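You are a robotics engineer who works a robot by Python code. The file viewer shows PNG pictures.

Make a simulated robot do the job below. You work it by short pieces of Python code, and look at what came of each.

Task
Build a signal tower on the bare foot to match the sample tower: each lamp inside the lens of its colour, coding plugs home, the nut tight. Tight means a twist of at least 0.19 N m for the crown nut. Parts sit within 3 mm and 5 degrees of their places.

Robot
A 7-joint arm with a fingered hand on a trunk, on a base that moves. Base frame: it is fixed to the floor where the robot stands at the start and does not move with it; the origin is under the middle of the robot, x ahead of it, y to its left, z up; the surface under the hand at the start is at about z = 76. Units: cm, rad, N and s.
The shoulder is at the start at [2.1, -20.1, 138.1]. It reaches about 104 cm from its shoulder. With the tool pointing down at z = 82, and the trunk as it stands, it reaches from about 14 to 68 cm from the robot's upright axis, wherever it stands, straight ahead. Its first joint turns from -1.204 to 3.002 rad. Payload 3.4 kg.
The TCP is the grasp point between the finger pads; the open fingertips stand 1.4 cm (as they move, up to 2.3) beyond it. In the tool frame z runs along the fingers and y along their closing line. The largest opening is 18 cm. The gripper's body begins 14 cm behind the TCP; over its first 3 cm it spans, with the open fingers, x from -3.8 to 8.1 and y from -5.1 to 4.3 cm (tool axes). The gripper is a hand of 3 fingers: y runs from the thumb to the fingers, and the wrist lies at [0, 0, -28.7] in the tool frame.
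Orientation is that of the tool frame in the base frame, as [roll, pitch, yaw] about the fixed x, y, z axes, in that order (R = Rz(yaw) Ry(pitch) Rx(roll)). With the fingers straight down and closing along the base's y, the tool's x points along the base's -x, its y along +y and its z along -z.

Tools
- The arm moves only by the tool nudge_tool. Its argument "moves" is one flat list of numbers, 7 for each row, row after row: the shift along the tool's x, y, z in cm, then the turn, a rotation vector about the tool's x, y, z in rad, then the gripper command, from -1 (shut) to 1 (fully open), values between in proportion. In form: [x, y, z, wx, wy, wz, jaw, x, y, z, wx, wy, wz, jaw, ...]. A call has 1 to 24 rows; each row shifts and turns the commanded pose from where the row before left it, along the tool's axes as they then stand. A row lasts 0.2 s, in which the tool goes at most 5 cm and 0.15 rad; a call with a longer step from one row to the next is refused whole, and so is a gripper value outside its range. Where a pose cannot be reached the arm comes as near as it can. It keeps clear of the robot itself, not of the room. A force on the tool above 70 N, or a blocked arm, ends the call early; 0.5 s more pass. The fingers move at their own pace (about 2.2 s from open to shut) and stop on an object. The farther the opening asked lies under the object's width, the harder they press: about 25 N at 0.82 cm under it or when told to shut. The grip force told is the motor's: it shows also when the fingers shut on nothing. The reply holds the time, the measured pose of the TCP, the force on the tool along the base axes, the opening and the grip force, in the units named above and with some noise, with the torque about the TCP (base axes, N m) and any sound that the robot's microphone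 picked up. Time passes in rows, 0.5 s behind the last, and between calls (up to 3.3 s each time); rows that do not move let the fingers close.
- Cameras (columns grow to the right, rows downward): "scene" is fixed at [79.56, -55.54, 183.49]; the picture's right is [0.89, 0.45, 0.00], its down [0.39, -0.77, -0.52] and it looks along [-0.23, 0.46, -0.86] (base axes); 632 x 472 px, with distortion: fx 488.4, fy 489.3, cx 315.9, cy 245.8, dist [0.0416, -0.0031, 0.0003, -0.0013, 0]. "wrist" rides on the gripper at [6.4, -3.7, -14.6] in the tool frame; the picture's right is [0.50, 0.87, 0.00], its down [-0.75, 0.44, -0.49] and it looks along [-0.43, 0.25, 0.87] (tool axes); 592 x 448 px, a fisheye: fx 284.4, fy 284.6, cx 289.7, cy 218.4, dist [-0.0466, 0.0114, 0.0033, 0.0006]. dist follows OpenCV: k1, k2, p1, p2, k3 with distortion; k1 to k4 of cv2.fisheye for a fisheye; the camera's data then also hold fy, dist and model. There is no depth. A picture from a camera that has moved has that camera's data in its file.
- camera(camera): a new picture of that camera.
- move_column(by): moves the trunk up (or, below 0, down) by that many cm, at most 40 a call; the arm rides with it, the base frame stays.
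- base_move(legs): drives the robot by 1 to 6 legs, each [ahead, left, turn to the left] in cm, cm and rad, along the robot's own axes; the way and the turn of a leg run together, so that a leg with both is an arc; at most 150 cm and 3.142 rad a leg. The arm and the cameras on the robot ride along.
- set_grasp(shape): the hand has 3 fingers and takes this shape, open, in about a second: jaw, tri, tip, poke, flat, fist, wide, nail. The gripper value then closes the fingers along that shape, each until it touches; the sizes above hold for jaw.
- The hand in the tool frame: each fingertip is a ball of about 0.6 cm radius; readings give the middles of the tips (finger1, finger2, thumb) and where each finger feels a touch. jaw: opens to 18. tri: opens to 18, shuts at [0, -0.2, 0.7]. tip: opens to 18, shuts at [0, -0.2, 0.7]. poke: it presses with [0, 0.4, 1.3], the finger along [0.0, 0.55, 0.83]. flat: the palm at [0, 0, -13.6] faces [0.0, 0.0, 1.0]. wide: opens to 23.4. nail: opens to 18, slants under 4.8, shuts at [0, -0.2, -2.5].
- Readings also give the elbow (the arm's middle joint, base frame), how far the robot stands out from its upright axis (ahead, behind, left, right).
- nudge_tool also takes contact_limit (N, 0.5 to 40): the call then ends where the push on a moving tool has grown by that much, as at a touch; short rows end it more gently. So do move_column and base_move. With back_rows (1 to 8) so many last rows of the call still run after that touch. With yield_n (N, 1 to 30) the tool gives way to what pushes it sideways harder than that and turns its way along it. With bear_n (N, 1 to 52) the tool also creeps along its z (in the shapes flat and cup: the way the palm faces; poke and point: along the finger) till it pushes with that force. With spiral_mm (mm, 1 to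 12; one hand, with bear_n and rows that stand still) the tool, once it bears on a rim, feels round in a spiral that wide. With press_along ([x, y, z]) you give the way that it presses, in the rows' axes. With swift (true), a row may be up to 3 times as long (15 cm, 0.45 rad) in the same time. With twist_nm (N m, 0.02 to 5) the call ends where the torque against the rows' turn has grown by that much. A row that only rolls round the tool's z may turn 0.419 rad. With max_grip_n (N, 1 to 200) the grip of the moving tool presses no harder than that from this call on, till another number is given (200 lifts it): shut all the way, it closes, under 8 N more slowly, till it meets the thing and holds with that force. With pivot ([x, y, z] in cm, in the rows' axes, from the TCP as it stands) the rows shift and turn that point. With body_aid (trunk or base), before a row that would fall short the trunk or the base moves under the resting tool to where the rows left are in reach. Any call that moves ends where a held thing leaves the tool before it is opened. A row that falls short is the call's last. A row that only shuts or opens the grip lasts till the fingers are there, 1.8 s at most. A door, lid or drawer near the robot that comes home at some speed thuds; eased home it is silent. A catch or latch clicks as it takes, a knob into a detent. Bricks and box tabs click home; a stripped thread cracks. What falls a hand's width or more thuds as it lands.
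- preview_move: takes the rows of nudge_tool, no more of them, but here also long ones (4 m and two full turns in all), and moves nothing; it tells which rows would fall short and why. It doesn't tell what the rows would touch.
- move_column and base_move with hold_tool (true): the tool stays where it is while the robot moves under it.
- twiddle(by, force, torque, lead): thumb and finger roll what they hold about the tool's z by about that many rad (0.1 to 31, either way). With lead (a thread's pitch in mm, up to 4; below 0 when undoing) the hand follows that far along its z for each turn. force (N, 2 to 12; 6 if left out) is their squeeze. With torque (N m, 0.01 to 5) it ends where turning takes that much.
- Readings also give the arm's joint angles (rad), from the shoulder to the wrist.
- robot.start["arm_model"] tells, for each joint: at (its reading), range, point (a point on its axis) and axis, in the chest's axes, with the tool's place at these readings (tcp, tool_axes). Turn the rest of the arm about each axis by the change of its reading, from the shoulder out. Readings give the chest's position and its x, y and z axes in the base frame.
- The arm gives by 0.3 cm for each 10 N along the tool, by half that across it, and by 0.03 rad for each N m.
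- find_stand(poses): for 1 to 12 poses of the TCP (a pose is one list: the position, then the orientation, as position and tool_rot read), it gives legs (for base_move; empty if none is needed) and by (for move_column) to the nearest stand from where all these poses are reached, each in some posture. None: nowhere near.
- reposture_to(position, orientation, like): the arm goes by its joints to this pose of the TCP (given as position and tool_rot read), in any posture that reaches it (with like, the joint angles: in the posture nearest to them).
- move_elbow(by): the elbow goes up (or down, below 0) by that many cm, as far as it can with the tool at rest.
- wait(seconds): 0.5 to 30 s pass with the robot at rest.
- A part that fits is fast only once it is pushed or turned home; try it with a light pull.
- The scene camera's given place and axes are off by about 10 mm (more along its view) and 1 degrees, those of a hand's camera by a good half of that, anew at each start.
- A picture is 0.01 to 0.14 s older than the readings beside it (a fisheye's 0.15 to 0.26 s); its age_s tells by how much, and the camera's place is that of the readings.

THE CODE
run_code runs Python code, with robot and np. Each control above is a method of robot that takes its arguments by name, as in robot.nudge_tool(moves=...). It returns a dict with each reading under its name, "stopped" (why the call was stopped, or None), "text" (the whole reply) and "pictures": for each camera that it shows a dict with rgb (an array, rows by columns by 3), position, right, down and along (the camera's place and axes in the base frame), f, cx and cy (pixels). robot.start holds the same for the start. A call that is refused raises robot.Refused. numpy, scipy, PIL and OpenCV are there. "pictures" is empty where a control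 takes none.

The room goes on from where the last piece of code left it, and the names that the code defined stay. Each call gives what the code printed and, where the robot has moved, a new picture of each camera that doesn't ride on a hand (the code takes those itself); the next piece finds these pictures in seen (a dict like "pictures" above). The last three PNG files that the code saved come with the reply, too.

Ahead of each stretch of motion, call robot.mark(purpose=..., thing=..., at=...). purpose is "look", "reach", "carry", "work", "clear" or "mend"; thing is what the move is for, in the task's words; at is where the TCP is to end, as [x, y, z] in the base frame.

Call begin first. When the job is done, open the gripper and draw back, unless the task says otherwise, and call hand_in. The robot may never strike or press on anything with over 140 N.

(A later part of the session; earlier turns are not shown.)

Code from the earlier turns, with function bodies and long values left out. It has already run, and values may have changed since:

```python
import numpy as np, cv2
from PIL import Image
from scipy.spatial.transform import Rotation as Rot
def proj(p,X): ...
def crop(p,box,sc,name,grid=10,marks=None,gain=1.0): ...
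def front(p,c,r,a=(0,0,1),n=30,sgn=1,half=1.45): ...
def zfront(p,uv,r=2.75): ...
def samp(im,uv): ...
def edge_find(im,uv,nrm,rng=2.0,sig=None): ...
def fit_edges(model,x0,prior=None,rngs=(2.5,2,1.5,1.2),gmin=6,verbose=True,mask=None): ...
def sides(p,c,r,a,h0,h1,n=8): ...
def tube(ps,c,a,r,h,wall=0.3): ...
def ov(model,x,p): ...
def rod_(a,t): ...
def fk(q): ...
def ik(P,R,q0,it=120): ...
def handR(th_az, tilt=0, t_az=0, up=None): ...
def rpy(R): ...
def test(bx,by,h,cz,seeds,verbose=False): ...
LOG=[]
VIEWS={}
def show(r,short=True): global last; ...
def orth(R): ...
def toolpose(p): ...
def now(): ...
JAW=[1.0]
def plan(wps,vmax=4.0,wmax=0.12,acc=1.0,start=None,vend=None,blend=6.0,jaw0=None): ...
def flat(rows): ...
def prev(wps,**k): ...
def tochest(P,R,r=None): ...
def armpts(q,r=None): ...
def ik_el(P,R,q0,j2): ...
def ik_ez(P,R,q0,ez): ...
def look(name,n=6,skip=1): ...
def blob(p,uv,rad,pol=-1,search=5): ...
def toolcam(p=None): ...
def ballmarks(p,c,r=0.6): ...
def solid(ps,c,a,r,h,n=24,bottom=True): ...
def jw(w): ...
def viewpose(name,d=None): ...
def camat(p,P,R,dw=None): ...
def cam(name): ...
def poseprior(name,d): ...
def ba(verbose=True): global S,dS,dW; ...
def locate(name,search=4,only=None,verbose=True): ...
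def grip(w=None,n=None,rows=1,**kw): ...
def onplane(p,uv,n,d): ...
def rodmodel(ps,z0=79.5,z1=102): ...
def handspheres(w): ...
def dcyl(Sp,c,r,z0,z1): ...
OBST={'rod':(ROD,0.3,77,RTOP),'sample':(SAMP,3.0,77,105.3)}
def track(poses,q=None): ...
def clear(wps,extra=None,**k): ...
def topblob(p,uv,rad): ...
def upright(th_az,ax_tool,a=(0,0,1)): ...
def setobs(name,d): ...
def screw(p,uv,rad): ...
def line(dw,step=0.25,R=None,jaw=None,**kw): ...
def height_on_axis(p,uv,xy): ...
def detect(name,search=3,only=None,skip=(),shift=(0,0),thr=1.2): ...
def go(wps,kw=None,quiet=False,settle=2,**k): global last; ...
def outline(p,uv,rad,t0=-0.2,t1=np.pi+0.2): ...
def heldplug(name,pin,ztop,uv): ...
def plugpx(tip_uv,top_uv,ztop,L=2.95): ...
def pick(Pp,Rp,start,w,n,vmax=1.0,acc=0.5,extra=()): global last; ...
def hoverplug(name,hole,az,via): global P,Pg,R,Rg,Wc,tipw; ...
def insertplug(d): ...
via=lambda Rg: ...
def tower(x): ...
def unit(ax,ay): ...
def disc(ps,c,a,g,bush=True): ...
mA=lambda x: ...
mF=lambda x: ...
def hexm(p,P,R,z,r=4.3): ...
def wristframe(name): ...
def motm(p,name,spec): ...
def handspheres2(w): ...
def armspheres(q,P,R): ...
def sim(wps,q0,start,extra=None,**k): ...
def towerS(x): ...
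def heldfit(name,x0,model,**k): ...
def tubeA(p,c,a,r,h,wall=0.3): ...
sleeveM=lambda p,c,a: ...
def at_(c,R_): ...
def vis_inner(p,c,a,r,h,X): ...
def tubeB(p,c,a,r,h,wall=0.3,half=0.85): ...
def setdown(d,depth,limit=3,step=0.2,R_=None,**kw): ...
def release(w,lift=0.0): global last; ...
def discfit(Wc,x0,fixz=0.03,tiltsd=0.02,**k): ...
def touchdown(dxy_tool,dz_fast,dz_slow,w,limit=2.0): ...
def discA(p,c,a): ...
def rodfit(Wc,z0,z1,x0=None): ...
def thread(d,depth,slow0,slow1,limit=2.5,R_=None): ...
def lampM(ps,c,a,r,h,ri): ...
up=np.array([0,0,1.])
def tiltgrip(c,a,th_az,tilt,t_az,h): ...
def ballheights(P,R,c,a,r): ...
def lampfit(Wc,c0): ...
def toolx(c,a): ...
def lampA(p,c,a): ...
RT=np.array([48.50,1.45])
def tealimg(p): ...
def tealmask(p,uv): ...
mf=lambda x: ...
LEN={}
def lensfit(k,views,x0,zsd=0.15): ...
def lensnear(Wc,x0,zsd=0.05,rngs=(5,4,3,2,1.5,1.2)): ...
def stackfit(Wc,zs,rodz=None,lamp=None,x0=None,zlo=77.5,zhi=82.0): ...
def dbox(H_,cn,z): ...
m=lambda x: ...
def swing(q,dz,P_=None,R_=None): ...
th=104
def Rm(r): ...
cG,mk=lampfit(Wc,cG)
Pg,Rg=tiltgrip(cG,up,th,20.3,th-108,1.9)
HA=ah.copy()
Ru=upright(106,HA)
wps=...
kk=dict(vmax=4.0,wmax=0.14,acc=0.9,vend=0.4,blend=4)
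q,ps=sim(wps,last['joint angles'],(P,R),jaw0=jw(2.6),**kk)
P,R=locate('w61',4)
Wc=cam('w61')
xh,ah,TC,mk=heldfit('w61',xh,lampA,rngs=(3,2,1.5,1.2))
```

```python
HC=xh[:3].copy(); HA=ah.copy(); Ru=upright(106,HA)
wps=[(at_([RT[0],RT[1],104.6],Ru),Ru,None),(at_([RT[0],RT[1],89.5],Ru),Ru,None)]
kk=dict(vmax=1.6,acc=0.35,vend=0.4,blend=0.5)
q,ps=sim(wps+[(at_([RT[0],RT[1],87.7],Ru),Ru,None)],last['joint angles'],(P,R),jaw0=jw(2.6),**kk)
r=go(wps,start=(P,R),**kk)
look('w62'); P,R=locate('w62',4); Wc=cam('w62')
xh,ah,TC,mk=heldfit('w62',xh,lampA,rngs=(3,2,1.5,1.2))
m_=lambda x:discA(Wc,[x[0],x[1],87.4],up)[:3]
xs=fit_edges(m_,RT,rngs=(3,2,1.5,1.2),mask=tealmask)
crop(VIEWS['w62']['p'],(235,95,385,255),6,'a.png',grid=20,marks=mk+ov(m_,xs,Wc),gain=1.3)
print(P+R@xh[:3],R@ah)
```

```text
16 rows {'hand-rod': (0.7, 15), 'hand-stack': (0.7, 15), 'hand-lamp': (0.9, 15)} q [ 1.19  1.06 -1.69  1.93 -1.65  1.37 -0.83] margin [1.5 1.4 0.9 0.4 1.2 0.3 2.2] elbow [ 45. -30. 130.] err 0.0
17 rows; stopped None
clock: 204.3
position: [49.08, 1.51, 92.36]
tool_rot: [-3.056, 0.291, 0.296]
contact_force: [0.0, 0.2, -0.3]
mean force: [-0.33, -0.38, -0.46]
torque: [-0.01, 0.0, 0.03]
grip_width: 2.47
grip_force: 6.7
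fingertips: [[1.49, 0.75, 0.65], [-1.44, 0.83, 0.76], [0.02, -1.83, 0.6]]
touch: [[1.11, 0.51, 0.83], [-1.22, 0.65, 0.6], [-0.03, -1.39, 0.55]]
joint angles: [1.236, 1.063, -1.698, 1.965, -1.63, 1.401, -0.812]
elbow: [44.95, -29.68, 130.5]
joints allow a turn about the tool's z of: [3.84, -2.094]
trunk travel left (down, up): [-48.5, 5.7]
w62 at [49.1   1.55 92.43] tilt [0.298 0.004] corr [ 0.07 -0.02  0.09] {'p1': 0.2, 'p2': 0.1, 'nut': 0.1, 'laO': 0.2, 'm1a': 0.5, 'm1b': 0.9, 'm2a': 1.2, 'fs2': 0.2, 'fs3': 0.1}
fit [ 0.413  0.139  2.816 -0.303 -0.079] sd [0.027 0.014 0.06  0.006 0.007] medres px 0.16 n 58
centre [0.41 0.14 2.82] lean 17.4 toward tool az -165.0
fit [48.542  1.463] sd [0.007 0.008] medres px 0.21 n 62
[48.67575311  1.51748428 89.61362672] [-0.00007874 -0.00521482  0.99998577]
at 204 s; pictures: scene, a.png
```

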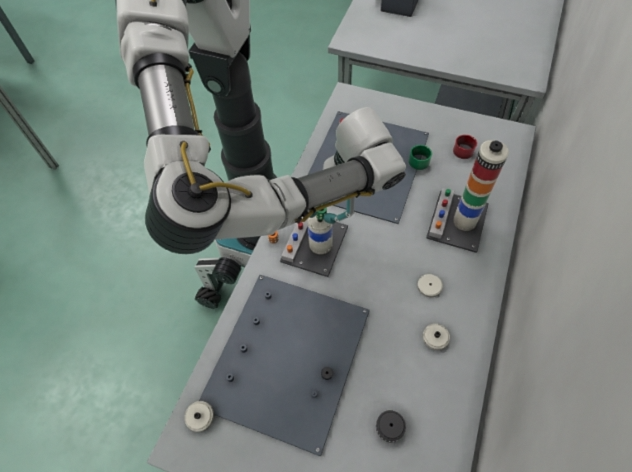

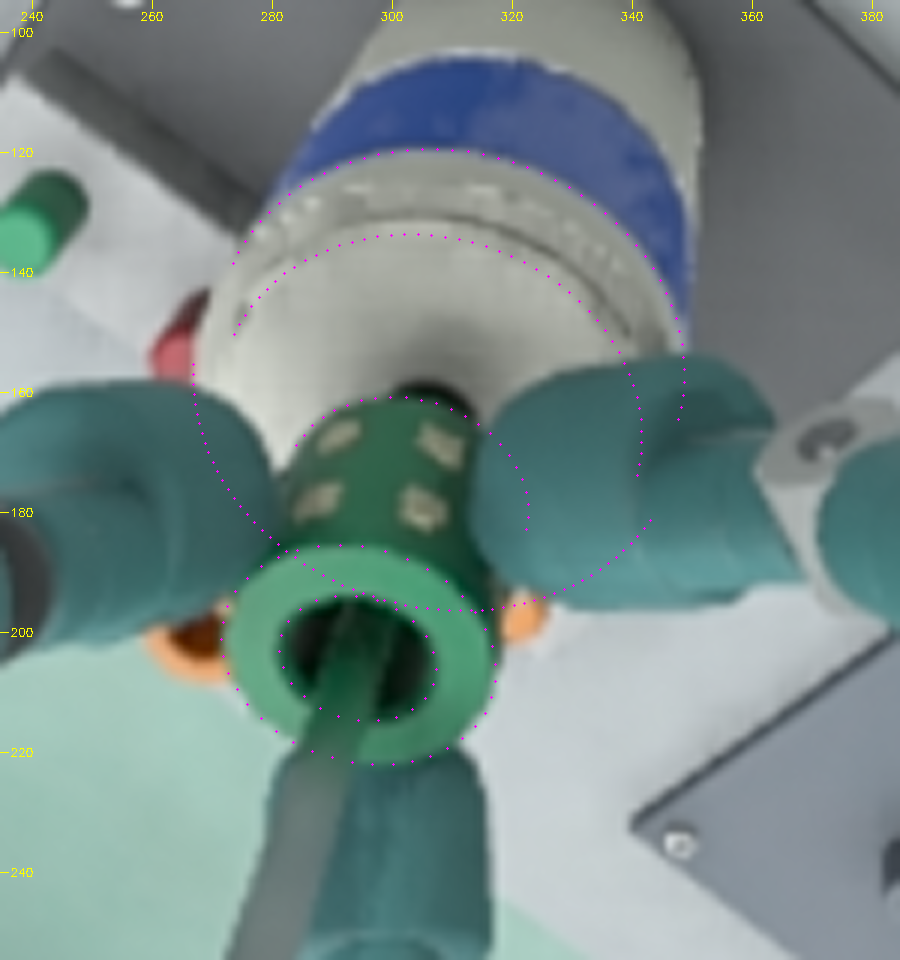

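```python
r=setdown([-0.09,-0.04],2.2,limit=5,step=0.17)
look('w63'); P,R=locate('w63',4); Wc=cam('w63')
xh,ah,TC,mk=heldfit('w63',xh,lampA,rngs=(3,2,1.5,1.2))
crop(VIEWS['w63']['p'],(235,95,385,255),6,'a.png',grid=20,marks=mk+[proj(Wc,front(Wc,np.array([*RT,87.78]),1.33,up,24))],gain=1.3)
print(P+R@xh[:3],R@ah)
```

```text
clock: 206.9
position: [48.85, 1.57, 91.21]
tool_rot: [-3.058, 0.292, 0.295]
contact_force: [0.2, -0.4, 1.3]
torque: [-0.01, -0.02, -0.03]
grip_width: 2.51
grip_force: 6.5
fingertips: [[1.49, 0.75, 0.65], [-1.44, 0.83, 0.76], [0.02, -1.83, 0.6]]
touch: [[0.98, 0.56, 0.84], [-1.11, 0.59, 0.57], [0.04, -1.49, 0.62]]
joint angles: [1.215, 1.054, -1.703, 1.951, -1.646, 1.384, -0.813]
elbow: [45.28, -29.54, 130.04]
joints allow a turn about the tool's z of: [3.84, -2.094]
trunk travel left (down, up): [-48.5, 5.7]
stopped in row 10: the force on the tool changed by as much as was asked; the commanded pose now lies on the row's line, as far along as the tool got
w63 at [48.93  1.58 91.17] tilt [0.298 0.003] corr [ 0.15 -0.19 -0.  ] {'p1': 0.3, 'p2': 0.1, 'nut': 0.5, 'laO': 0.2, 'm1a': 0.4, 'm1b': 1.1, 'fs2': 0.1, 'fs3': 0.2}
fit [ 0.296  0.172  2.907 -0.266 -0.098] sd [0.051 0.019 0.084 0.012 0.009] medres px 0.2 n 52
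centre [0.3  0.17 2.91] lean 15.8 toward tool az -160.0
[48.37672938  1.48776483 88.29899493] [0.02691029 0.02226328 0.99938925]
at 207 s; pictures: scene, a.png
```

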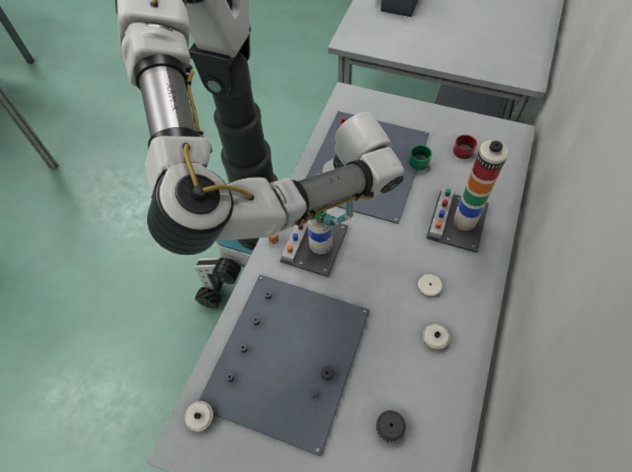

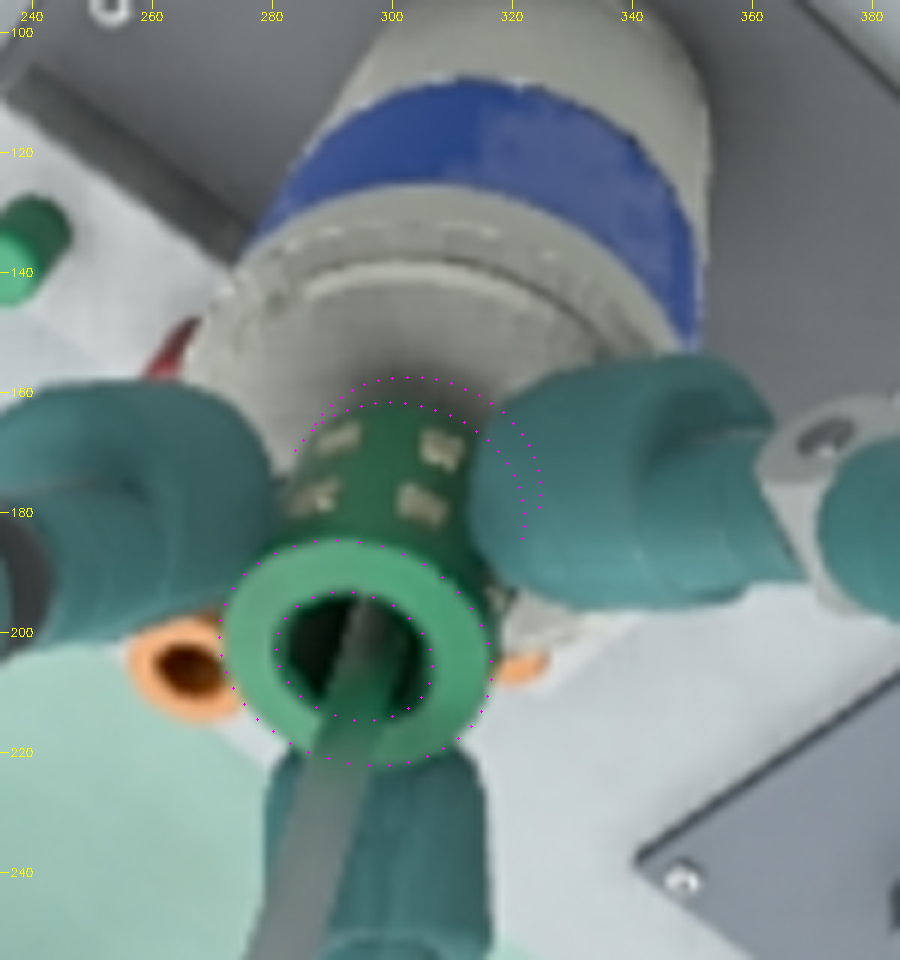

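```python
for r_ in LOG:
    if 128<r_['clock']<148: print(r_['clock'],r_['position'],r_['tool_rot'],r_['contact_force'],r_['grip_width'],r_['grip_force'],r_.get('heard'),str(r_['stopped'])[:30])
for nm in ['w%d'%i for i in range(40,47)]:
    print(nm,VIEWS[nm]['r']['clock'],viewpose(nm)[0].round(2))
```

```text
130.9 [63.76, 7.18, 81.59] [-3.032, 0.334, 0.336] [-0.3, 0.7, 0.6] 4.18 0.1 None None
133.8 [62.86, 7.19, 78.46] [-3.032, 0.333, 0.326] [0.3, -0.1, -0.1] 2.35 7.1 None None
137.5 [48.82, 1.41, 107.94] [-3.064, 0.314, 0.327] [0.3, 0.4, -0.7] 2.34 6.8 None None
141.0 [48.76, 1.81, 87.23] [-3.064, 0.314, 0.327] [-0.3, 0.4, -1.1] 2.34 7.2 None None
143.2 [49.09, 1.66, 86.15] [-3.064, 0.314, 0.327] [0.2, 0.8, 0.2] 2.34 6.9 None stopped in row 9: the force on
145.2 [48.98, 1.49, 85.37] [-3.064, 0.314, 0.327] [-1.6, 0.0, 4.8] 2.4 20.0 None None
146.3 [49.08, 1.59, 85.25] [-3.064, 0.314, 0.327] [0.9, 0.3, -0.7] 3.95 0.1 snap None
w40 130.9 [63.68  7.22 81.65]
w41 133.8 [62.73  7.21 78.38]
w42 137.5 [ 48.84   1.41 107.99]
w43 141.0 [48.82  1.8  87.34]
w44 143.2 [48.99  1.61 86.09]
w45 145.2 [48.97  1.59 85.34]
w46 146.3 [49.    1.61 85.21]
at 207 s; pictures: none, as the robot has not moved
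```

```python
robot.mark(purpose='work',thing='green lamp',at=[float(P[0]),float(P[1]),float(P[2]-0.7)])
r=setdown([0.07,-0.05],0.9,limit=12,step=0.12,max_grip_n=16); print(r.get('heard'))
look('w64'); P,R=locate('w64',4); Wc=cam('w64')
xh,ah,TC,mk=heldfit('w64',xh,lampA,rngs=(3,2,1.5,1.2))
crop(VIEWS['w64']['p'],(235,95,385,255),6,'a.png',grid=20,marks=mk+[proj(Wc,front(Wc,np.array([*RT,87.78]),1.33,up,24))],gain=1.3)
print(P+R@xh[:3],R@ah)
```

```text
clock: 208.8
position: [49.06, 1.47, 90.51]
tool_rot: [-3.055, 0.294, 0.298]
contact_force: [-1.4, -1.7, 3.4]
torque: [0.0, 0.03, -0.03]
grip_width: 2.55
grip_force: 16.2
fingertips: [[1.45, 0.68, 0.59], [-1.37, 0.77, 0.67], [0.02, -1.64, 0.62]]
touch: [[1.12, 0.57, 0.77], [-1.12, 0.57, 0.62], [0.06, -1.36, 0.58]]
joint angles: [1.203, 1.047, -1.707, 1.936, -1.653, 1.374, -0.824]
elbow: [45.17, -29.53, 129.24]
joints allow a turn about the tool's z of: [3.84, -2.094]
trunk travel left (down, up): [-48.5, 5.7]
None
w64 at [49.02  1.49 90.53] tilt [0.301 0.003] corr [ 0.16 -0.1   0.12] {'p1': 0.2, 'p2': 0.1, 'nut': 0.3, 'laO': 0.5, 'm1a': 0.4, 'm2a': 0.5, 'fs2': 0.1, 'fs3': 0.3}
fit [ 0.218  0.163  2.854 -0.2   -0.078] sd [0.031 0.02  0.067 0.007 0.01 ] medres px 0.19 n 54
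centre [0.22 0.16 2.85] lean 12.1 toward tool az -159.0
[48.40158123  1.38336239 87.7319666 ] [0.09520927 0.02177406 0.99521857]
at 209 s; pictures: scene, a.png
```

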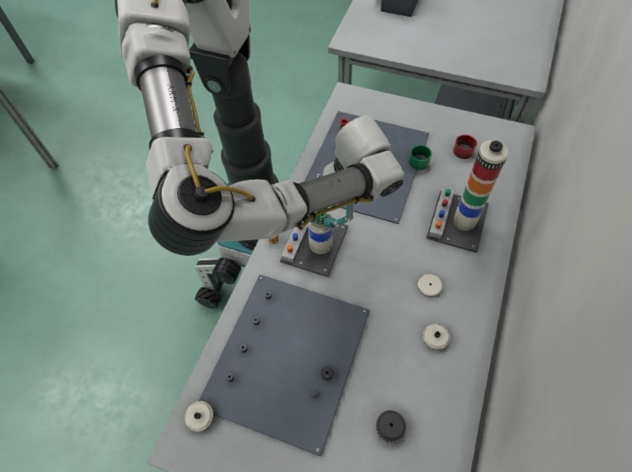

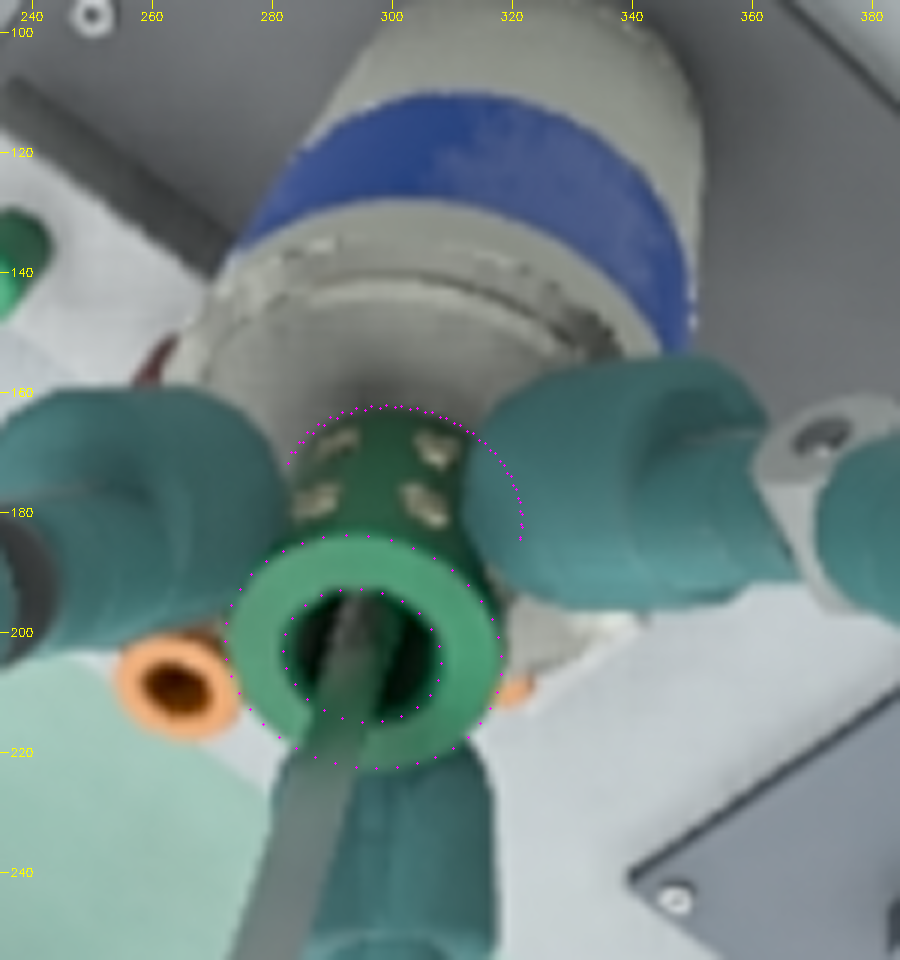

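```python
robot.mark(purpose='clear',thing='green lamp',at=[float(P[0]+1),float(P[1]),float(P[2]+3)])
r=release(4.2)
look('w65',skip=2); P,R=locate('w65',4); Wc=cam('w65')
m_=lambda x:lampA(Wc,x[:3],unit(*x[3:5]))
xs=fit_edges(m_,[*RT,87.78,0,0],rngs=(3,2,1.5,1.2),mask=tealmask,prior=lambda x:(x[:2]-RT)/0.06)
crop(VIEWS['w65']['p'],(235,95,385,255),6,'a.png',grid=20,marks=ov(m_,xs,Wc),gain=1.3)
print(r['text'])
```

```text
released 4.1 [0.2, 1.1, 0.4] [49.05, 1.38, 90.48] None None
w65 at [49.09  1.49 90.36] tilt [0.298 0.002] corr [ 0.09  0.03 -0.02] {'p1': 0.1, 'nut': 0.1, 'laO': 0.2, 'm1a': 0.3, 'fs2': 0.3, 'fs3': 0.1}
fit [48.443  1.394 87.522 -0.02  -0.01 ] sd [0.025 0.016 0.044 0.004 0.005] medres px 0.18 n 76
clock: 211.0
position: [49.05, 1.38, 90.48]
tool_rot: [-3.056, 0.29, 0.295]
contact_force: [0.2, 1.1, 0.4]
mean force: [-0.86, -0.29, 0.49]
torque: [-0.01, 0.02, -0.02]
grip_width: 4.1
grip_force: 0.2
shape: jaw
fingertips: [[2.3, 1.38, 0.8], [-2.33, 1.36, 0.82], [0.01, -2.68, 0.69]]
joint angles: [1.203, 1.049, -1.707, 1.936, -1.655, 1.372, -0.824]
elbow: [45.17, -29.53, 129.24]
joints allow a turn about the tool's z of: [3.84, -2.094]
trunk travel left (down, up): [-48.5, 5.7]
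robot x, y, heading: [15.54, 18.72, 0.138]
stands out: [49.9, 28.8, 26.8, 60.0]
chest position: [16.27, 18.09, 137.83]
chest axes: [[0.99, 0.1407, -0.004], [-0.1407, 0.99, 0.0049], [0.0047, -0.0043, 1.0]]
at 211 s; pictures: scene, a.png
```

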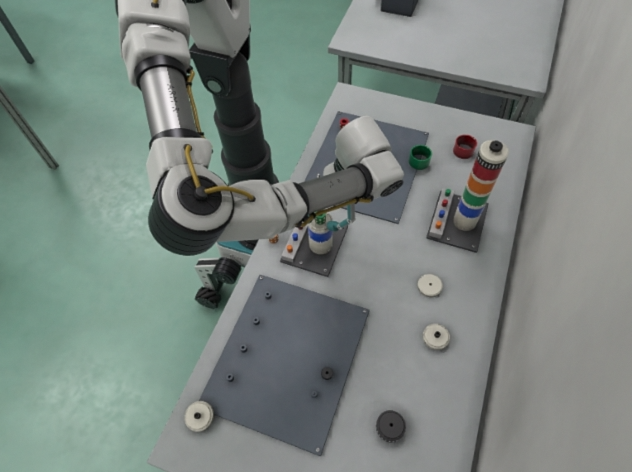

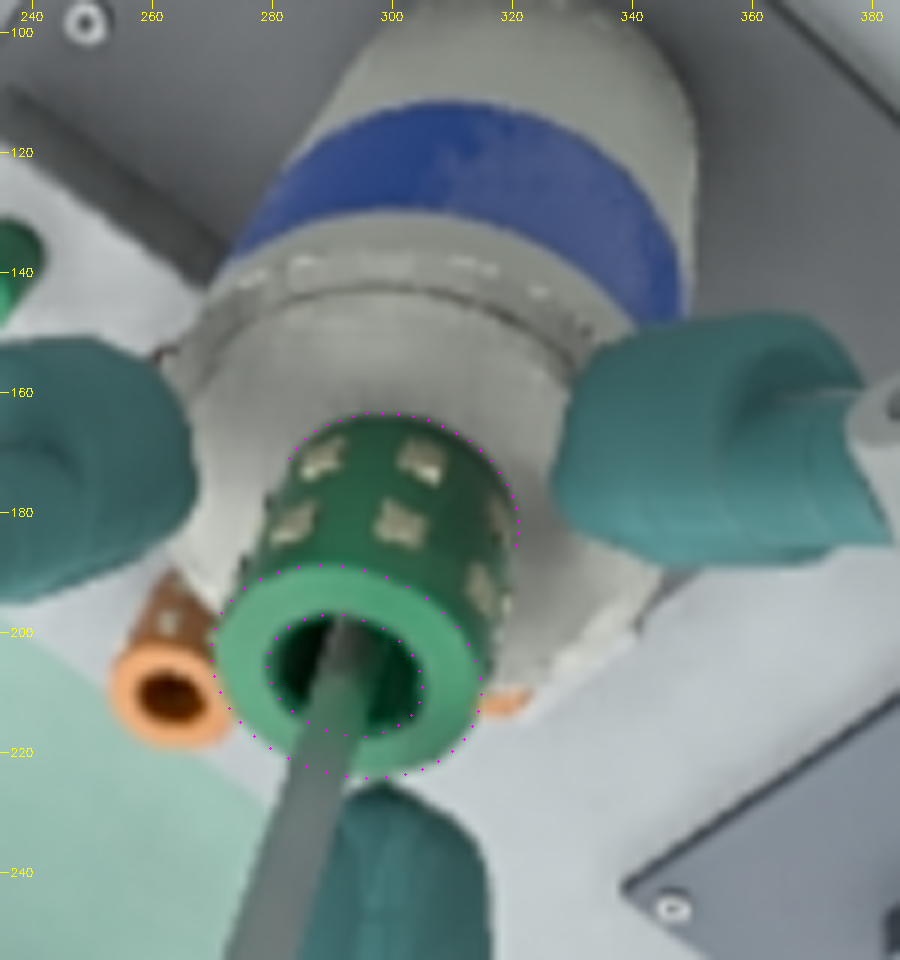

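```python
def lampdisc(nm,z0):
    W_=cam(nm)
    mm=lambda x:lampA(W_,[x[0],x[1],x[2]+x[3]],up)+discA(W_,x[:3],up)[:3]
    x_=fit_edges(mm,[*RT,z0,0.3],rngs=(3,2,1.5,1.2),mask=tealmask); return ov(mm,x_,W_)
mk1=lampdisc('w46',82.5); mk2=lampdisc('w65',87.4)
a1=crop(VIEWS['w46']['p'],(245,110,365,240),6,None,grid=20,marks=mk1,gain=1.3); a2=crop(VIEWS['w65']['p'],(245,110,365,240),6,None,grid=20,marks=mk2,gain=1.3)
Image.fromarray(np.hstack([a1,a2])).save('a.png')
for i,r_ in enumerate(LOG):
    if r_.get('heard'):
        for s_ in LOG[i-1:i+1]: print(s_['clock'],s_['position'],s_['contact_force'],s_['grip_width'],s_['grip_force'],s_.get('heard'),str(s_['stopped'])[:30])
        print([l for l in r_['text'].split('\n') if 'heard' in l or 'snap' in l])
```

```text
fit [48.547  1.395 82.469  0.479] sd [0.015 0.011 0.026 0.013] medres px 0.17 n 103
fit [48.531  1.452 87.253  0.479] sd [0.013 0.009 0.025 0.014] medres px 0.2 n 127
41.3 [42.14, 2.31, 80.94] [-0.5, -0.3, 3.2] 1.15 5.9 None None
44.0 [42.12, 2.4, 80.17] [-1.5, -0.6, 2.6] 1.23 22.5 snap stopped in row 10: the force o
['heard: snap']
48.1 [41.99, 5.98, 82.57] [0.6, 0.1, -0.6] 0.02 7.5 None None
50.8 [41.72, 6.01, 82.03] [0.8, -0.2, 2.5] 0.02 8.2 snap stopped in row 11: the force o
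['heard: snap']
65.1 [42.78, -1.07, 81.18] [-0.5, -0.8, 3.4] 0.95 5.7 None None
67.8 [42.77, -1.11, 80.22] [-0.8, -0.4, 2.0] 1.33 22.1 snap stopped in row 10: the force o
['heard: snap']
81.9 [42.96, -4.83, 81.39] [-0.3, -0.9, 3.4] 1.2 5.7 None None
84.4 [42.94, -4.59, 80.31] [0.2, -0.7, 18.3] 1.45 21.8 snap None
['heard: snap']
145.2 [48.98, 1.49, 85.37] [-1.6, 0.0, 4.8] 2.4 20.0 None None
146.3 [49.08, 1.59, 85.25] [0.9, 0.3, -0.7] 3.95 0.1 snap None
['heard: snap']
at 211 s; pictures: a.png
```

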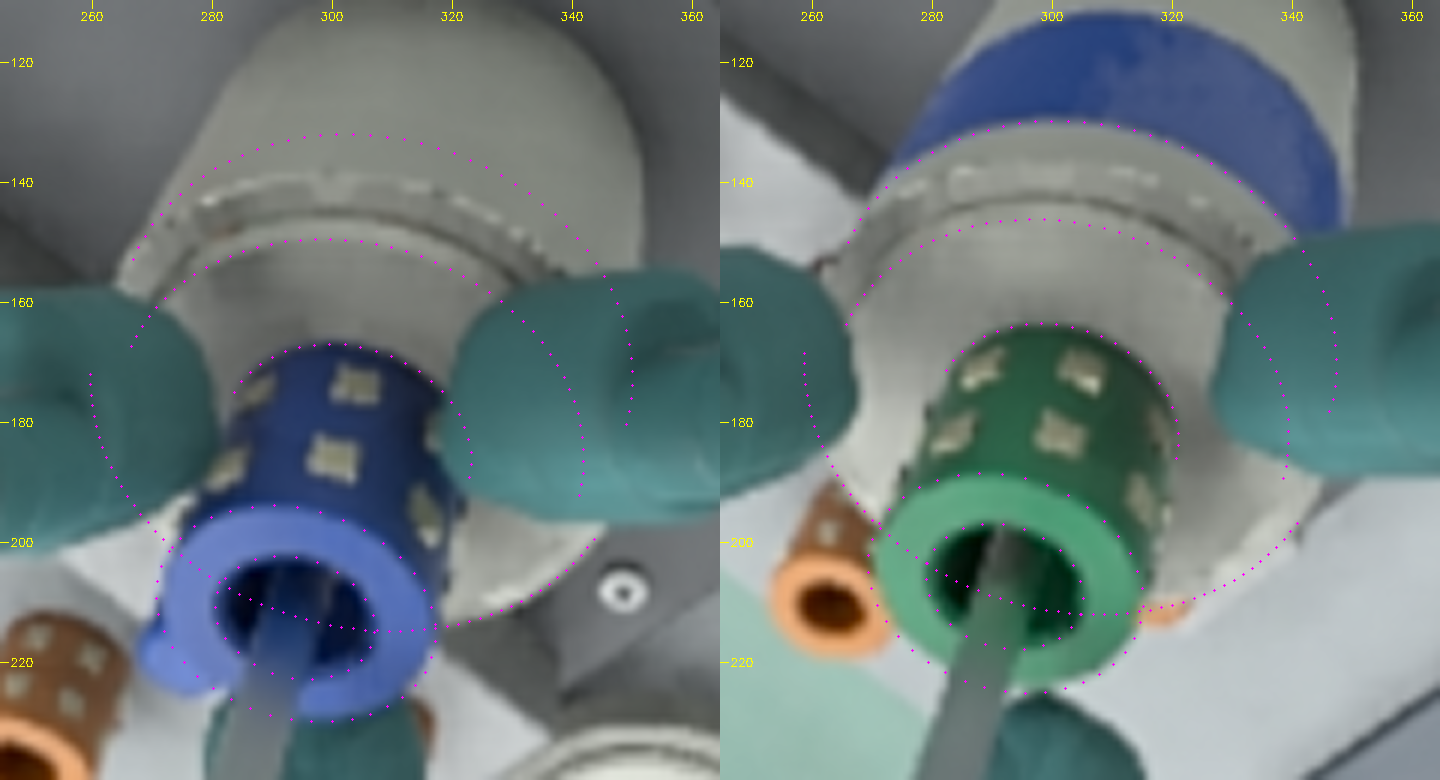

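```python
robot.mark(purpose='work',thing='green lamp',at=[float(P[0]),float(P[1]),float(P[2]-0.3)])
rows=[[*(R.T@np.array([-0.1,0,0.15])),0,0,0,jw(3.4)],[0,0,0,0,0,0,-1],[0,0,0,0,0,0,-1]]
r=robot.nudge_tool(moves=flat(rows),max_grip_n=8); JAW[0]=-1; show(r)
r=line([0,0,-0.6],step=0.1,R=R,contact_limit=9); print(r.get('heard'))
look('w66'); P,R=locate('w66',4); Wc=cam('w66')
xh,ah,TC,mk=heldfit('w66',toolx([*RT,87.7],up),lampA,rngs=(3,2,1.5,1.2))
crop(VIEWS['w66']['p'],(235,95,385,255),6,'a.png',grid=20,marks=mk,gain=1.3)
print(P+R@xh[:3],R@ah)
```

```text
clock: 212.5
position: [48.99, 1.49, 90.32]
tool_rot: [-3.056, 0.29, 0.295]
contact_force: [-0.3, 0.0, 1.1]
mean force: [-0.47, -0.17, 0.77]
torque: [0.0, -0.03, -0.03]
grip_width: 2.21
grip_force: 6.0
fingertips: [[1.49, 0.76, 0.76], [-1.42, 0.93, 0.66], [0.09, -1.69, 0.69]]
touch: [[1.08, 0.56, 0.76], [-1.23, 0.72, 0.74], [-0.07, -1.29, 0.77]]
joint angles: [1.203, 1.051, -1.707, 1.939, -1.655, 1.37, -0.822]
elbow: [44.83, -29.4, 129.52]
joints allow a turn about the tool's z of: [3.84, -2.094]
trunk travel left (down, up): [-48.5, 5.7]
stopped stopped in row 6: the force on the tool changed by as much as was asked; the commanded pose now lies on the row's line, as far along as the tool got
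clock: 214.6
position: [48.84, 1.55, 90.3]
tool_rot: [-3.056, 0.29, 0.297]
contact_force: [-1.1, -0.1, 2.4]
torque: [-0.03, -0.05, 0.03]
grip_width: 2.5
grip_force: 8.0
fingertips: [[1.28, 0.78, 0.55], [-1.62, 0.97, 0.72], [-0.04, -1.71, 0.63]]
touch: [[0.98, 0.76, 0.65], [-1.29, 0.68, 0.64], [-0.14, -1.31, 0.57]]
joint angles: [1.197, 1.051, -1.705, 1.936, -1.658, 1.37, -0.824]
elbow: [45.02, -29.37, 129.75]
joints allow a turn about the tool's z of: [3.84, -2.094]
trunk travel left (down, up): [-48.5, 5.7]
heard: snap
stopped in row 6: the force on the tool changed by as much as was asked; the commanded pose now lies on the row's line, as far along as the tool got
snap
w66 at [48.97  1.48 90.26] tilt [0.298 0.002] corr [ 0.07 -0.06 -0.01] {'p1': 0.2, 'p2': 0.1, 'nut': 0.3, 'laO': 0.3, 'm1a': 0.9, 'm2a': 0.7, 'fs2': 0.1, 'fs3': 0.3}
fit [ 0.236  0.182  2.756 -0.322 -0.077] sd [0.027 0.014 0.055 0.006 0.007] medres px 0.18 n 60
centre [0.24 0.18 2.76] lean 18.3 toward tool az -167.0
[48.41638981  1.36948693 87.54276204] [-0.01707913 -0.01418684  0.99975285]
at 215 s; pictures: scene, a.png
```

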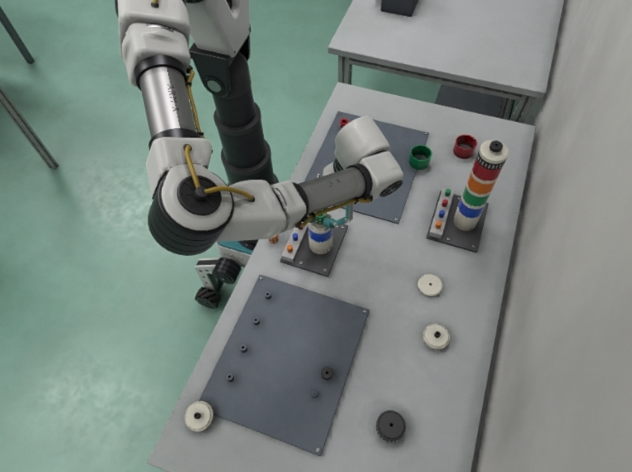

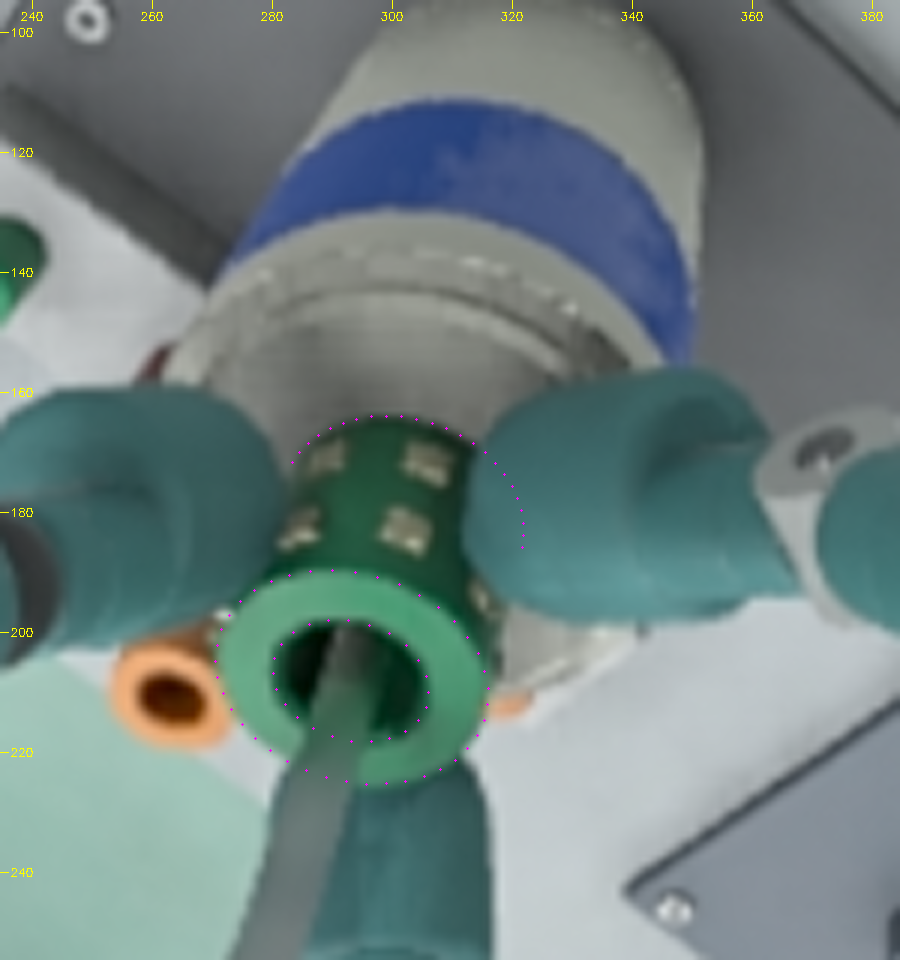

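```python
OBST['lamp']=(OBST['lamp'][0],1.4,77,90.5)
print(LEN)
Sc=cam('S')
def clr(wps,start,jaw0=None,**k):
    rows,poses=plan(wps,start=start,jaw0=jaw0,**k); out=[]
    for (Pp,Rp),row in zip(poses,rows):
        H_=handspheres2((row[6]+1)*9); H_[:,:3]=Pp+H_[:,:3]@Rp.T
        out.append(tuple(round(float(dcyl(H_,*OBST[n]).min()),1) for n in('rod','stack','lamp')))
    return out
for az in (-15,15,35,60):
    e=np.array([np.cos(np.radians(az)),np.sin(np.radians(az)),0])
    print(az,clr([(P+np.array([0.4,0,2.6]),None,None),(P+e*8+np.array([0,0,3.5]),None,None)],(P,R),jaw0=jw(5),vmax=1,acc=1,blend=2))
for nm in ('w47','w48','w59','w60'):
    print(nm,proj(cam(nm),[np.array(LEN['G'][:3])+[0,0,1.8]]).round(0))
```

```text
{'B': array([40.58125472, 50.58217172, 76.12161532, -0.02994093,  0.11898797]), 'O': array([49.76421381, 33.12706128, 76.43897386,  0.00740466,  0.0573159 ]), 'G': array([61.1799172 , 38.33015973, 76.27928635, -0.00500166,  0.06908809]), 'R': array([71.0478017 , 48.02987814, 75.79465649, -0.01619697,  0.00591153])}
-15 [(1.1, 1.2, 0.9), (1.7, 2.1, 1.4), (1.6, 2.8, 1.7), (1.6, 3.4, 1.9), (1.8, 4.0, 2.1), (2.2, 4.4, 2.5), (2.8, 4.6, 3.0), (3.5, 4.9, 3.6), (4.3, 5.3, 4.2), (5.1, 5.8, 4.9), (5.9, 6.3, 5.6)]
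15 [(1.1, 1.2, 0.9), (1.7, 2.1, 1.3), (1.4, 2.8, 1.7), (1.0, 3.4, 1.9), (0.7, 3.9, 2.0), (0.8, 4.6, 2.1), (1.2, 4.9, 2.4), (1.8, 5.0, 2.8), (2.6, 5.2, 3.3), (3.4, 5.5, 3.9), (4.3, 5.9, 4.6)]
35 [(1.1, 1.2, 0.9), (1.7, 2.1, 1.3), (1.3, 2.8, 1.7), (0.7, 3.3, 1.9), (0.0, 3.8, 2.0), (-0.3, 4.3, 2.1), (0.1, 4.9, 2.2), (0.8, 5.0, 2.4), (1.7, 5.1, 2.8), (2.6, 5.3, 3.4), (3.5, 5.6, 4.0)]
60 [(1.1, 1.2, 0.9), (1.7, 2.1, 1.3), (1.2, 2.7, 1.7), (0.5, 3.2, 1.9), (-0.4, 3.5, 2.0), (-1.2, 3.9, 2.1), (-0.6, 4.5, 2.2), (-0.2, 5.0, 2.4), (0.4, 5.1, 2.7), (1.2, 5.3, 3.2), (2.1, 5.6, 3.9)]
w47 [[582.  84.]]
w48 [[626.  92.]]
w59 [[ 327. -159.]]
w60 [[ 345. -273.]]
at 215 s; pictures: none, as the robot has not moved
```

```python
cL=np.array(LEN['G'][:3]); aL=unit(*LEN['G'][3:5]); th=104
Pg,Rg=tiltgrip(cL,aL,th,0,0,3.1); Ph=Pg-Rg[:,2]*4.5
wps=[(P+np.array([0.4,0,2.6]),None,None),(P+np.array([8,-1.2,3.5]),None,jw(5)),(np.array([61,12,93]),handR(104,10,0),jw(6)),(np.array([61.3,36,89]),Rg,jw(7.6)),(Ph,Rg,jw(7.6))]
kk=dict(vmax=4.2,wmax=0.14,acc=0.8,blend=4)
q,ps=sim(wps,last['joint angles'],(P,R),jaw0=jw(4.6),**kk); sim([(Pg,Rg,None)],q,ps,jaw0=jw(7.4))
cl=clr(wps,(P,R),jaw0=jw(4.6),**kk); print(cl)
assert min(min(c_) for c_ in cl)>0.6
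robot.mark(purpose='clear',thing='green lamp',at=[float(v) for v in wps[1][0]])
release(4.6)
robot.mark(purpose='reach',thing='green lens',at=[float(v) for v in Pg])
r=go(wps,start=(P,R),**kk)
look('w67'); P,R=locate('w67',4); Wc=cam('w67')
xl,mk=lensnear(Wc,LEN['G'],zsd=0.05)
crop(VIEWS['w67']['p'],(0,0,592,448),2,'a.png',grid=50,marks=mk,gain=1.2)
```

```text
18 rows {'hand-rod': (0.9, 0), 'hand-stack': (1.0, 0), 'hand-lamp': (0.6, 0)} q [ 1.21  0.   -1.71  1.11 -1.87  1.36 -0.5 ] margin [1.7 0.4 0.9 0.6 1.  0.6 2. ] elbow [ 56.   7. 124.] err 0.0
4 rows {'hand-table': (2.6, 3)} q [ 1.15 -0.02 -1.73  1.03 -1.9   1.3  -0.54] margin [1.8 0.4 0.8 1.  1.  0.7 2.5] elbow [ 55.   8. 122.] err 0.0
[(0.9, 1.0, 0.6), (1.5, 2.4, 1.4), (1.5, 3.9, 2.1), (3.2, 5.1, 3.6), (4.9, 6.0, 5.0), (6.0, 6.4, 5.8), (7.7, 7.8, 7.8), (10.0, 9.8, 10.3), (12.8, 12.3, 13.1), (16.0, 15.1, 16.2), (19.5, 18.4, 19.6), (23.1, 21.7, 23.1), (26.4, 24.8, 26.2), (29.0, 27.3, 28.7), (30.8, 29.0, 30.2), (31.9, 29.9, 31.0), (32.6, 30.4, 31.6), (33.0, 30.8, 32.0)]
Traceback (most recent call last):
  File "code139", line 7, in <module>
    assert min(min(c_) for c_ in cl)>0.6
           ^^^^^^^^^^^^^^^^^^^^^^^^^^^^^
AssertionError
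at 215 s; pictures: none, as the robot has not moved
```

```python
robot.mark(purpose='clear',thing='green lamp',at=[float(v) for v in wps[1][0]])
release(4.6)
robot.mark(purpose='reach',thing='green lens',at=[float(v) for v in Pg])
r=go(wps,start=(P,R),**kk)
look('w67'); P,R=locate('w67',4); Wc=cam('w67')
xl,mk=lensnear(Wc,LEN['G'],zsd=0.05)
crop(VIEWS['w67']['p'],(0,0,592,448),2,'a.png',grid=50,marks=mk,gain=1.2)
```

```text
released 4.65 [0.2, 0.7, -1.2] [48.99, 1.47, 90.28] None None
20 rows; stopped None
clock: 219.8
position: [61.13, 38.92, 84.52]
tool_rot: [3.073, 0.013, 0.244]
contact_force: [0.2, 0.6, 0.0]
mean force: [0.11, 0.37, -0.27]
torque: [-0.03, -0.03, -0.02]
grip_width: 7.53
grip_force: 0.0
fingertips: [[3.74, 2.16, 0.65], [-3.78, 2.18, 0.68], [0.0, -4.36, 0.73]]
joint angles: [1.21, 0.002, -1.698, 1.121, -1.878, 1.372, -0.49]
elbow: [55.72, 7.36, 123.93]
joints allow a turn about the tool's z of: [3.84, -2.443]
trunk travel left (down, up): [-48.5, 5.7]
w67 at [61.13 38.59 84.66] tilt [-0.004  0.071] corr [ 0.04 -0.4   0.09] {'buz': 0.4, 'cap': 0.3, 'm1c': 1.2, 'm2b': 0.4, 'fs2': 0.7, 'fs3': 0.6}
code9:41: RuntimeWarning: invalid value encountered in sqrt
  b=np.array(c)+r*(k*v+sg*np.sqrt(1-k*k)*s_); out.append(b+np.outer(np.linspace(h0,h1,n),a))
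fit [61.091 37.955 75.89   0.017  0.043] sd [0.014 0.016 0.034 0.006 0.005] medres px 0.2 n 78
at 220 s; pictures: scene, a.png
```

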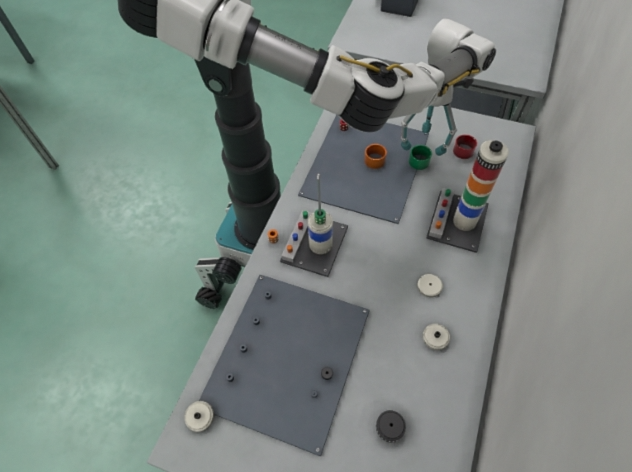

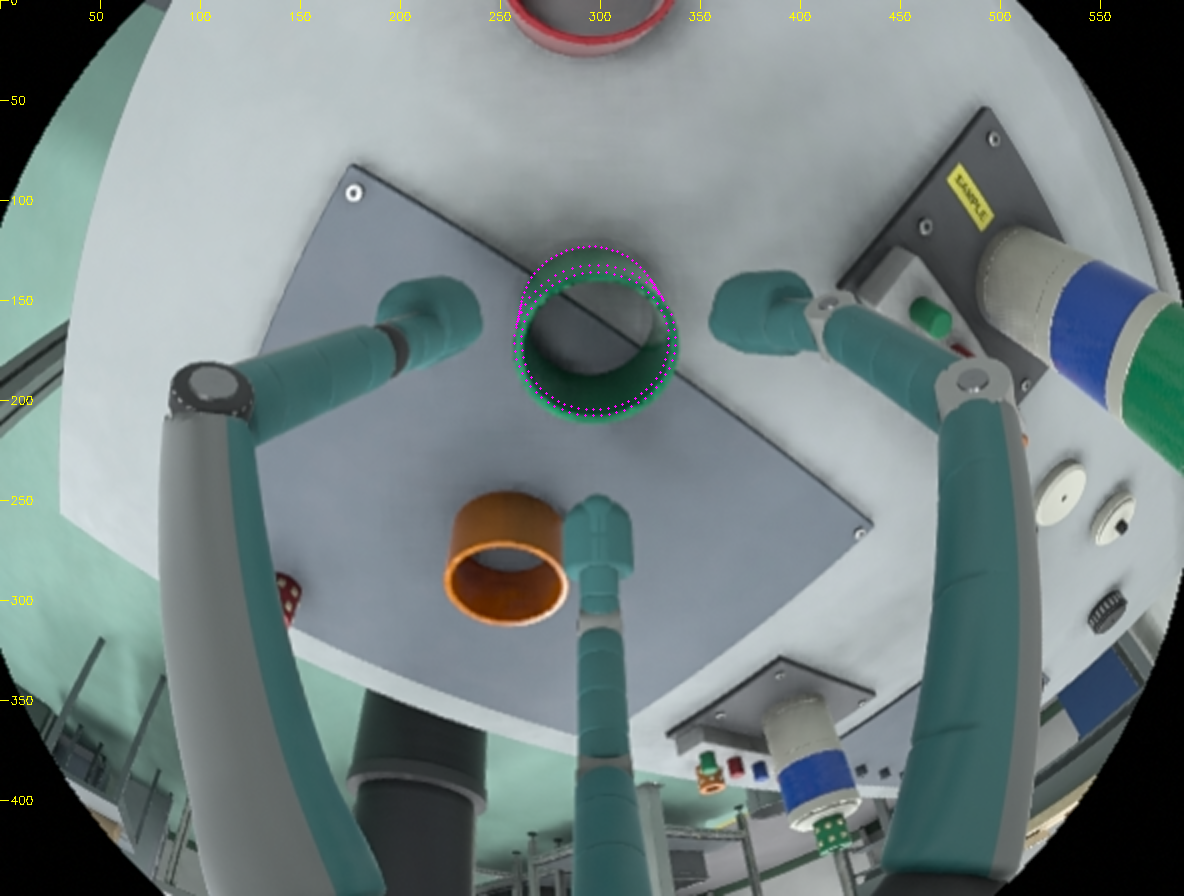

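```python
for x0 in ([61.0,38.0,76.4,0,0],[60.9,37.9,76.4,0,0],[61.1,38.1,76.4,0,0]):
    xl,mk=lensnear(Wc,x0,zsd=0.1,rngs=(3,2.5,2,1.5,1.2))
crop(VIEWS['w67']['p'],(230,100,370,240),7,'a.png',grid=20,marks=mk,gain=1.2)
print(R.T@(xl[:3]-P))
```

```text
fit [61.143 38.105 76.434 -0.012 -0.02 ] sd [0.012 0.011 0.024 0.004 0.004] medres px 0.25 n 144
fit [61.148 38.104 76.429 -0.013 -0.02 ] sd [0.012 0.011 0.024 0.004 0.004] medres px 0.24 n 143
fit [61.144 38.105 76.434 -0.012 -0.02 ] sd [0.012 0.011 0.024 0.004 0.004] medres px 0.26 n 144
[ 0.00812376 -0.09576836  8.23845473]
at 220 s; pictures: a.png
```

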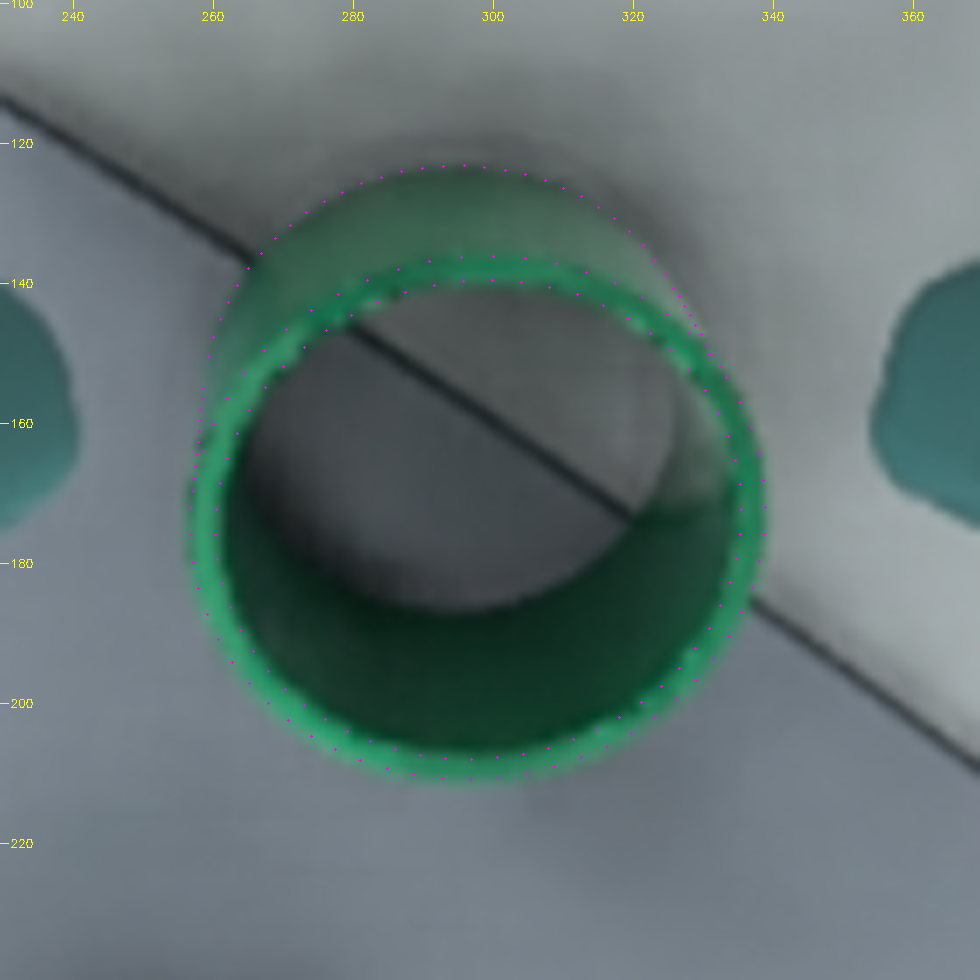

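```python
cL=np.array([61.11,38.05,76.42])
Pg,Rg=tiltgrip(cL,up,th,0,0,3.1)
r=pick(Pg,Rg,(P,R),7.4,7)
look('w68'); P,R=locate('w68',4,only=[]) if False else locate('w68',4)
xh,ah,TC,mk=heldfit('w68',toolx(cL,up),lambda p,c,a:tubeB(p,c,a,2.94,3.62,0.25),rngs=(3,2,1.5,1.2))
crop(VIEWS['w68']['p'],(200,100,400,280),5,'a.png',grid=20,marks=mk,gain=1.3)
print(P+R@xh[:3],R@ah)
```

```text
None
clock: 223.1
position: [61.21, 38.51, 80.31]
tool_rot: [-3.141, -0.002, 0.24]
contact_force: [0.2, 0.2, 0.4]
mean force: [0.14, 0.04, -0.05]
torque: [0.02, -0.03, -0.02]
grip_width: 5.51
grip_force: 7.2
fingertips: [[2.9, 1.69, 0.66], [-3.03, 1.72, 0.68], [-0.05, -3.14, 0.54]]
touch: [[2.62, 1.42, 0.68], [-2.69, 1.44, 0.68], [-0.08, -2.68, 0.67]]
joint angles: [1.141, 0.044, -1.705, 1.105, -1.906, 1.251, -0.525]
elbow: [54.69, 5.47, 121.37]
joints allow a turn about the tool's z of: [3.665, -2.443]
trunk travel left (down, up): [-48.5, 5.7]
w68 at [61.17 38.46 80.24] tilt [ 0.001 -0.001] corr [ 0.02 -0.01  0.01] {'cap': 0.3, 'fs2': 0.8}
fit [-0.028  0.143  3.548 -0.012  0.024] sd [0.011 0.011 0.019 0.003 0.003] medres px 0.25 n 122
centre [-0.03  0.14  3.55] lean 1.5 toward tool az 117.0
[61.16858403 38.31664408 76.69093422] [-0.00438404 -0.02679646  0.99963135]
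at 223 s; pictures: scene, a.png
```

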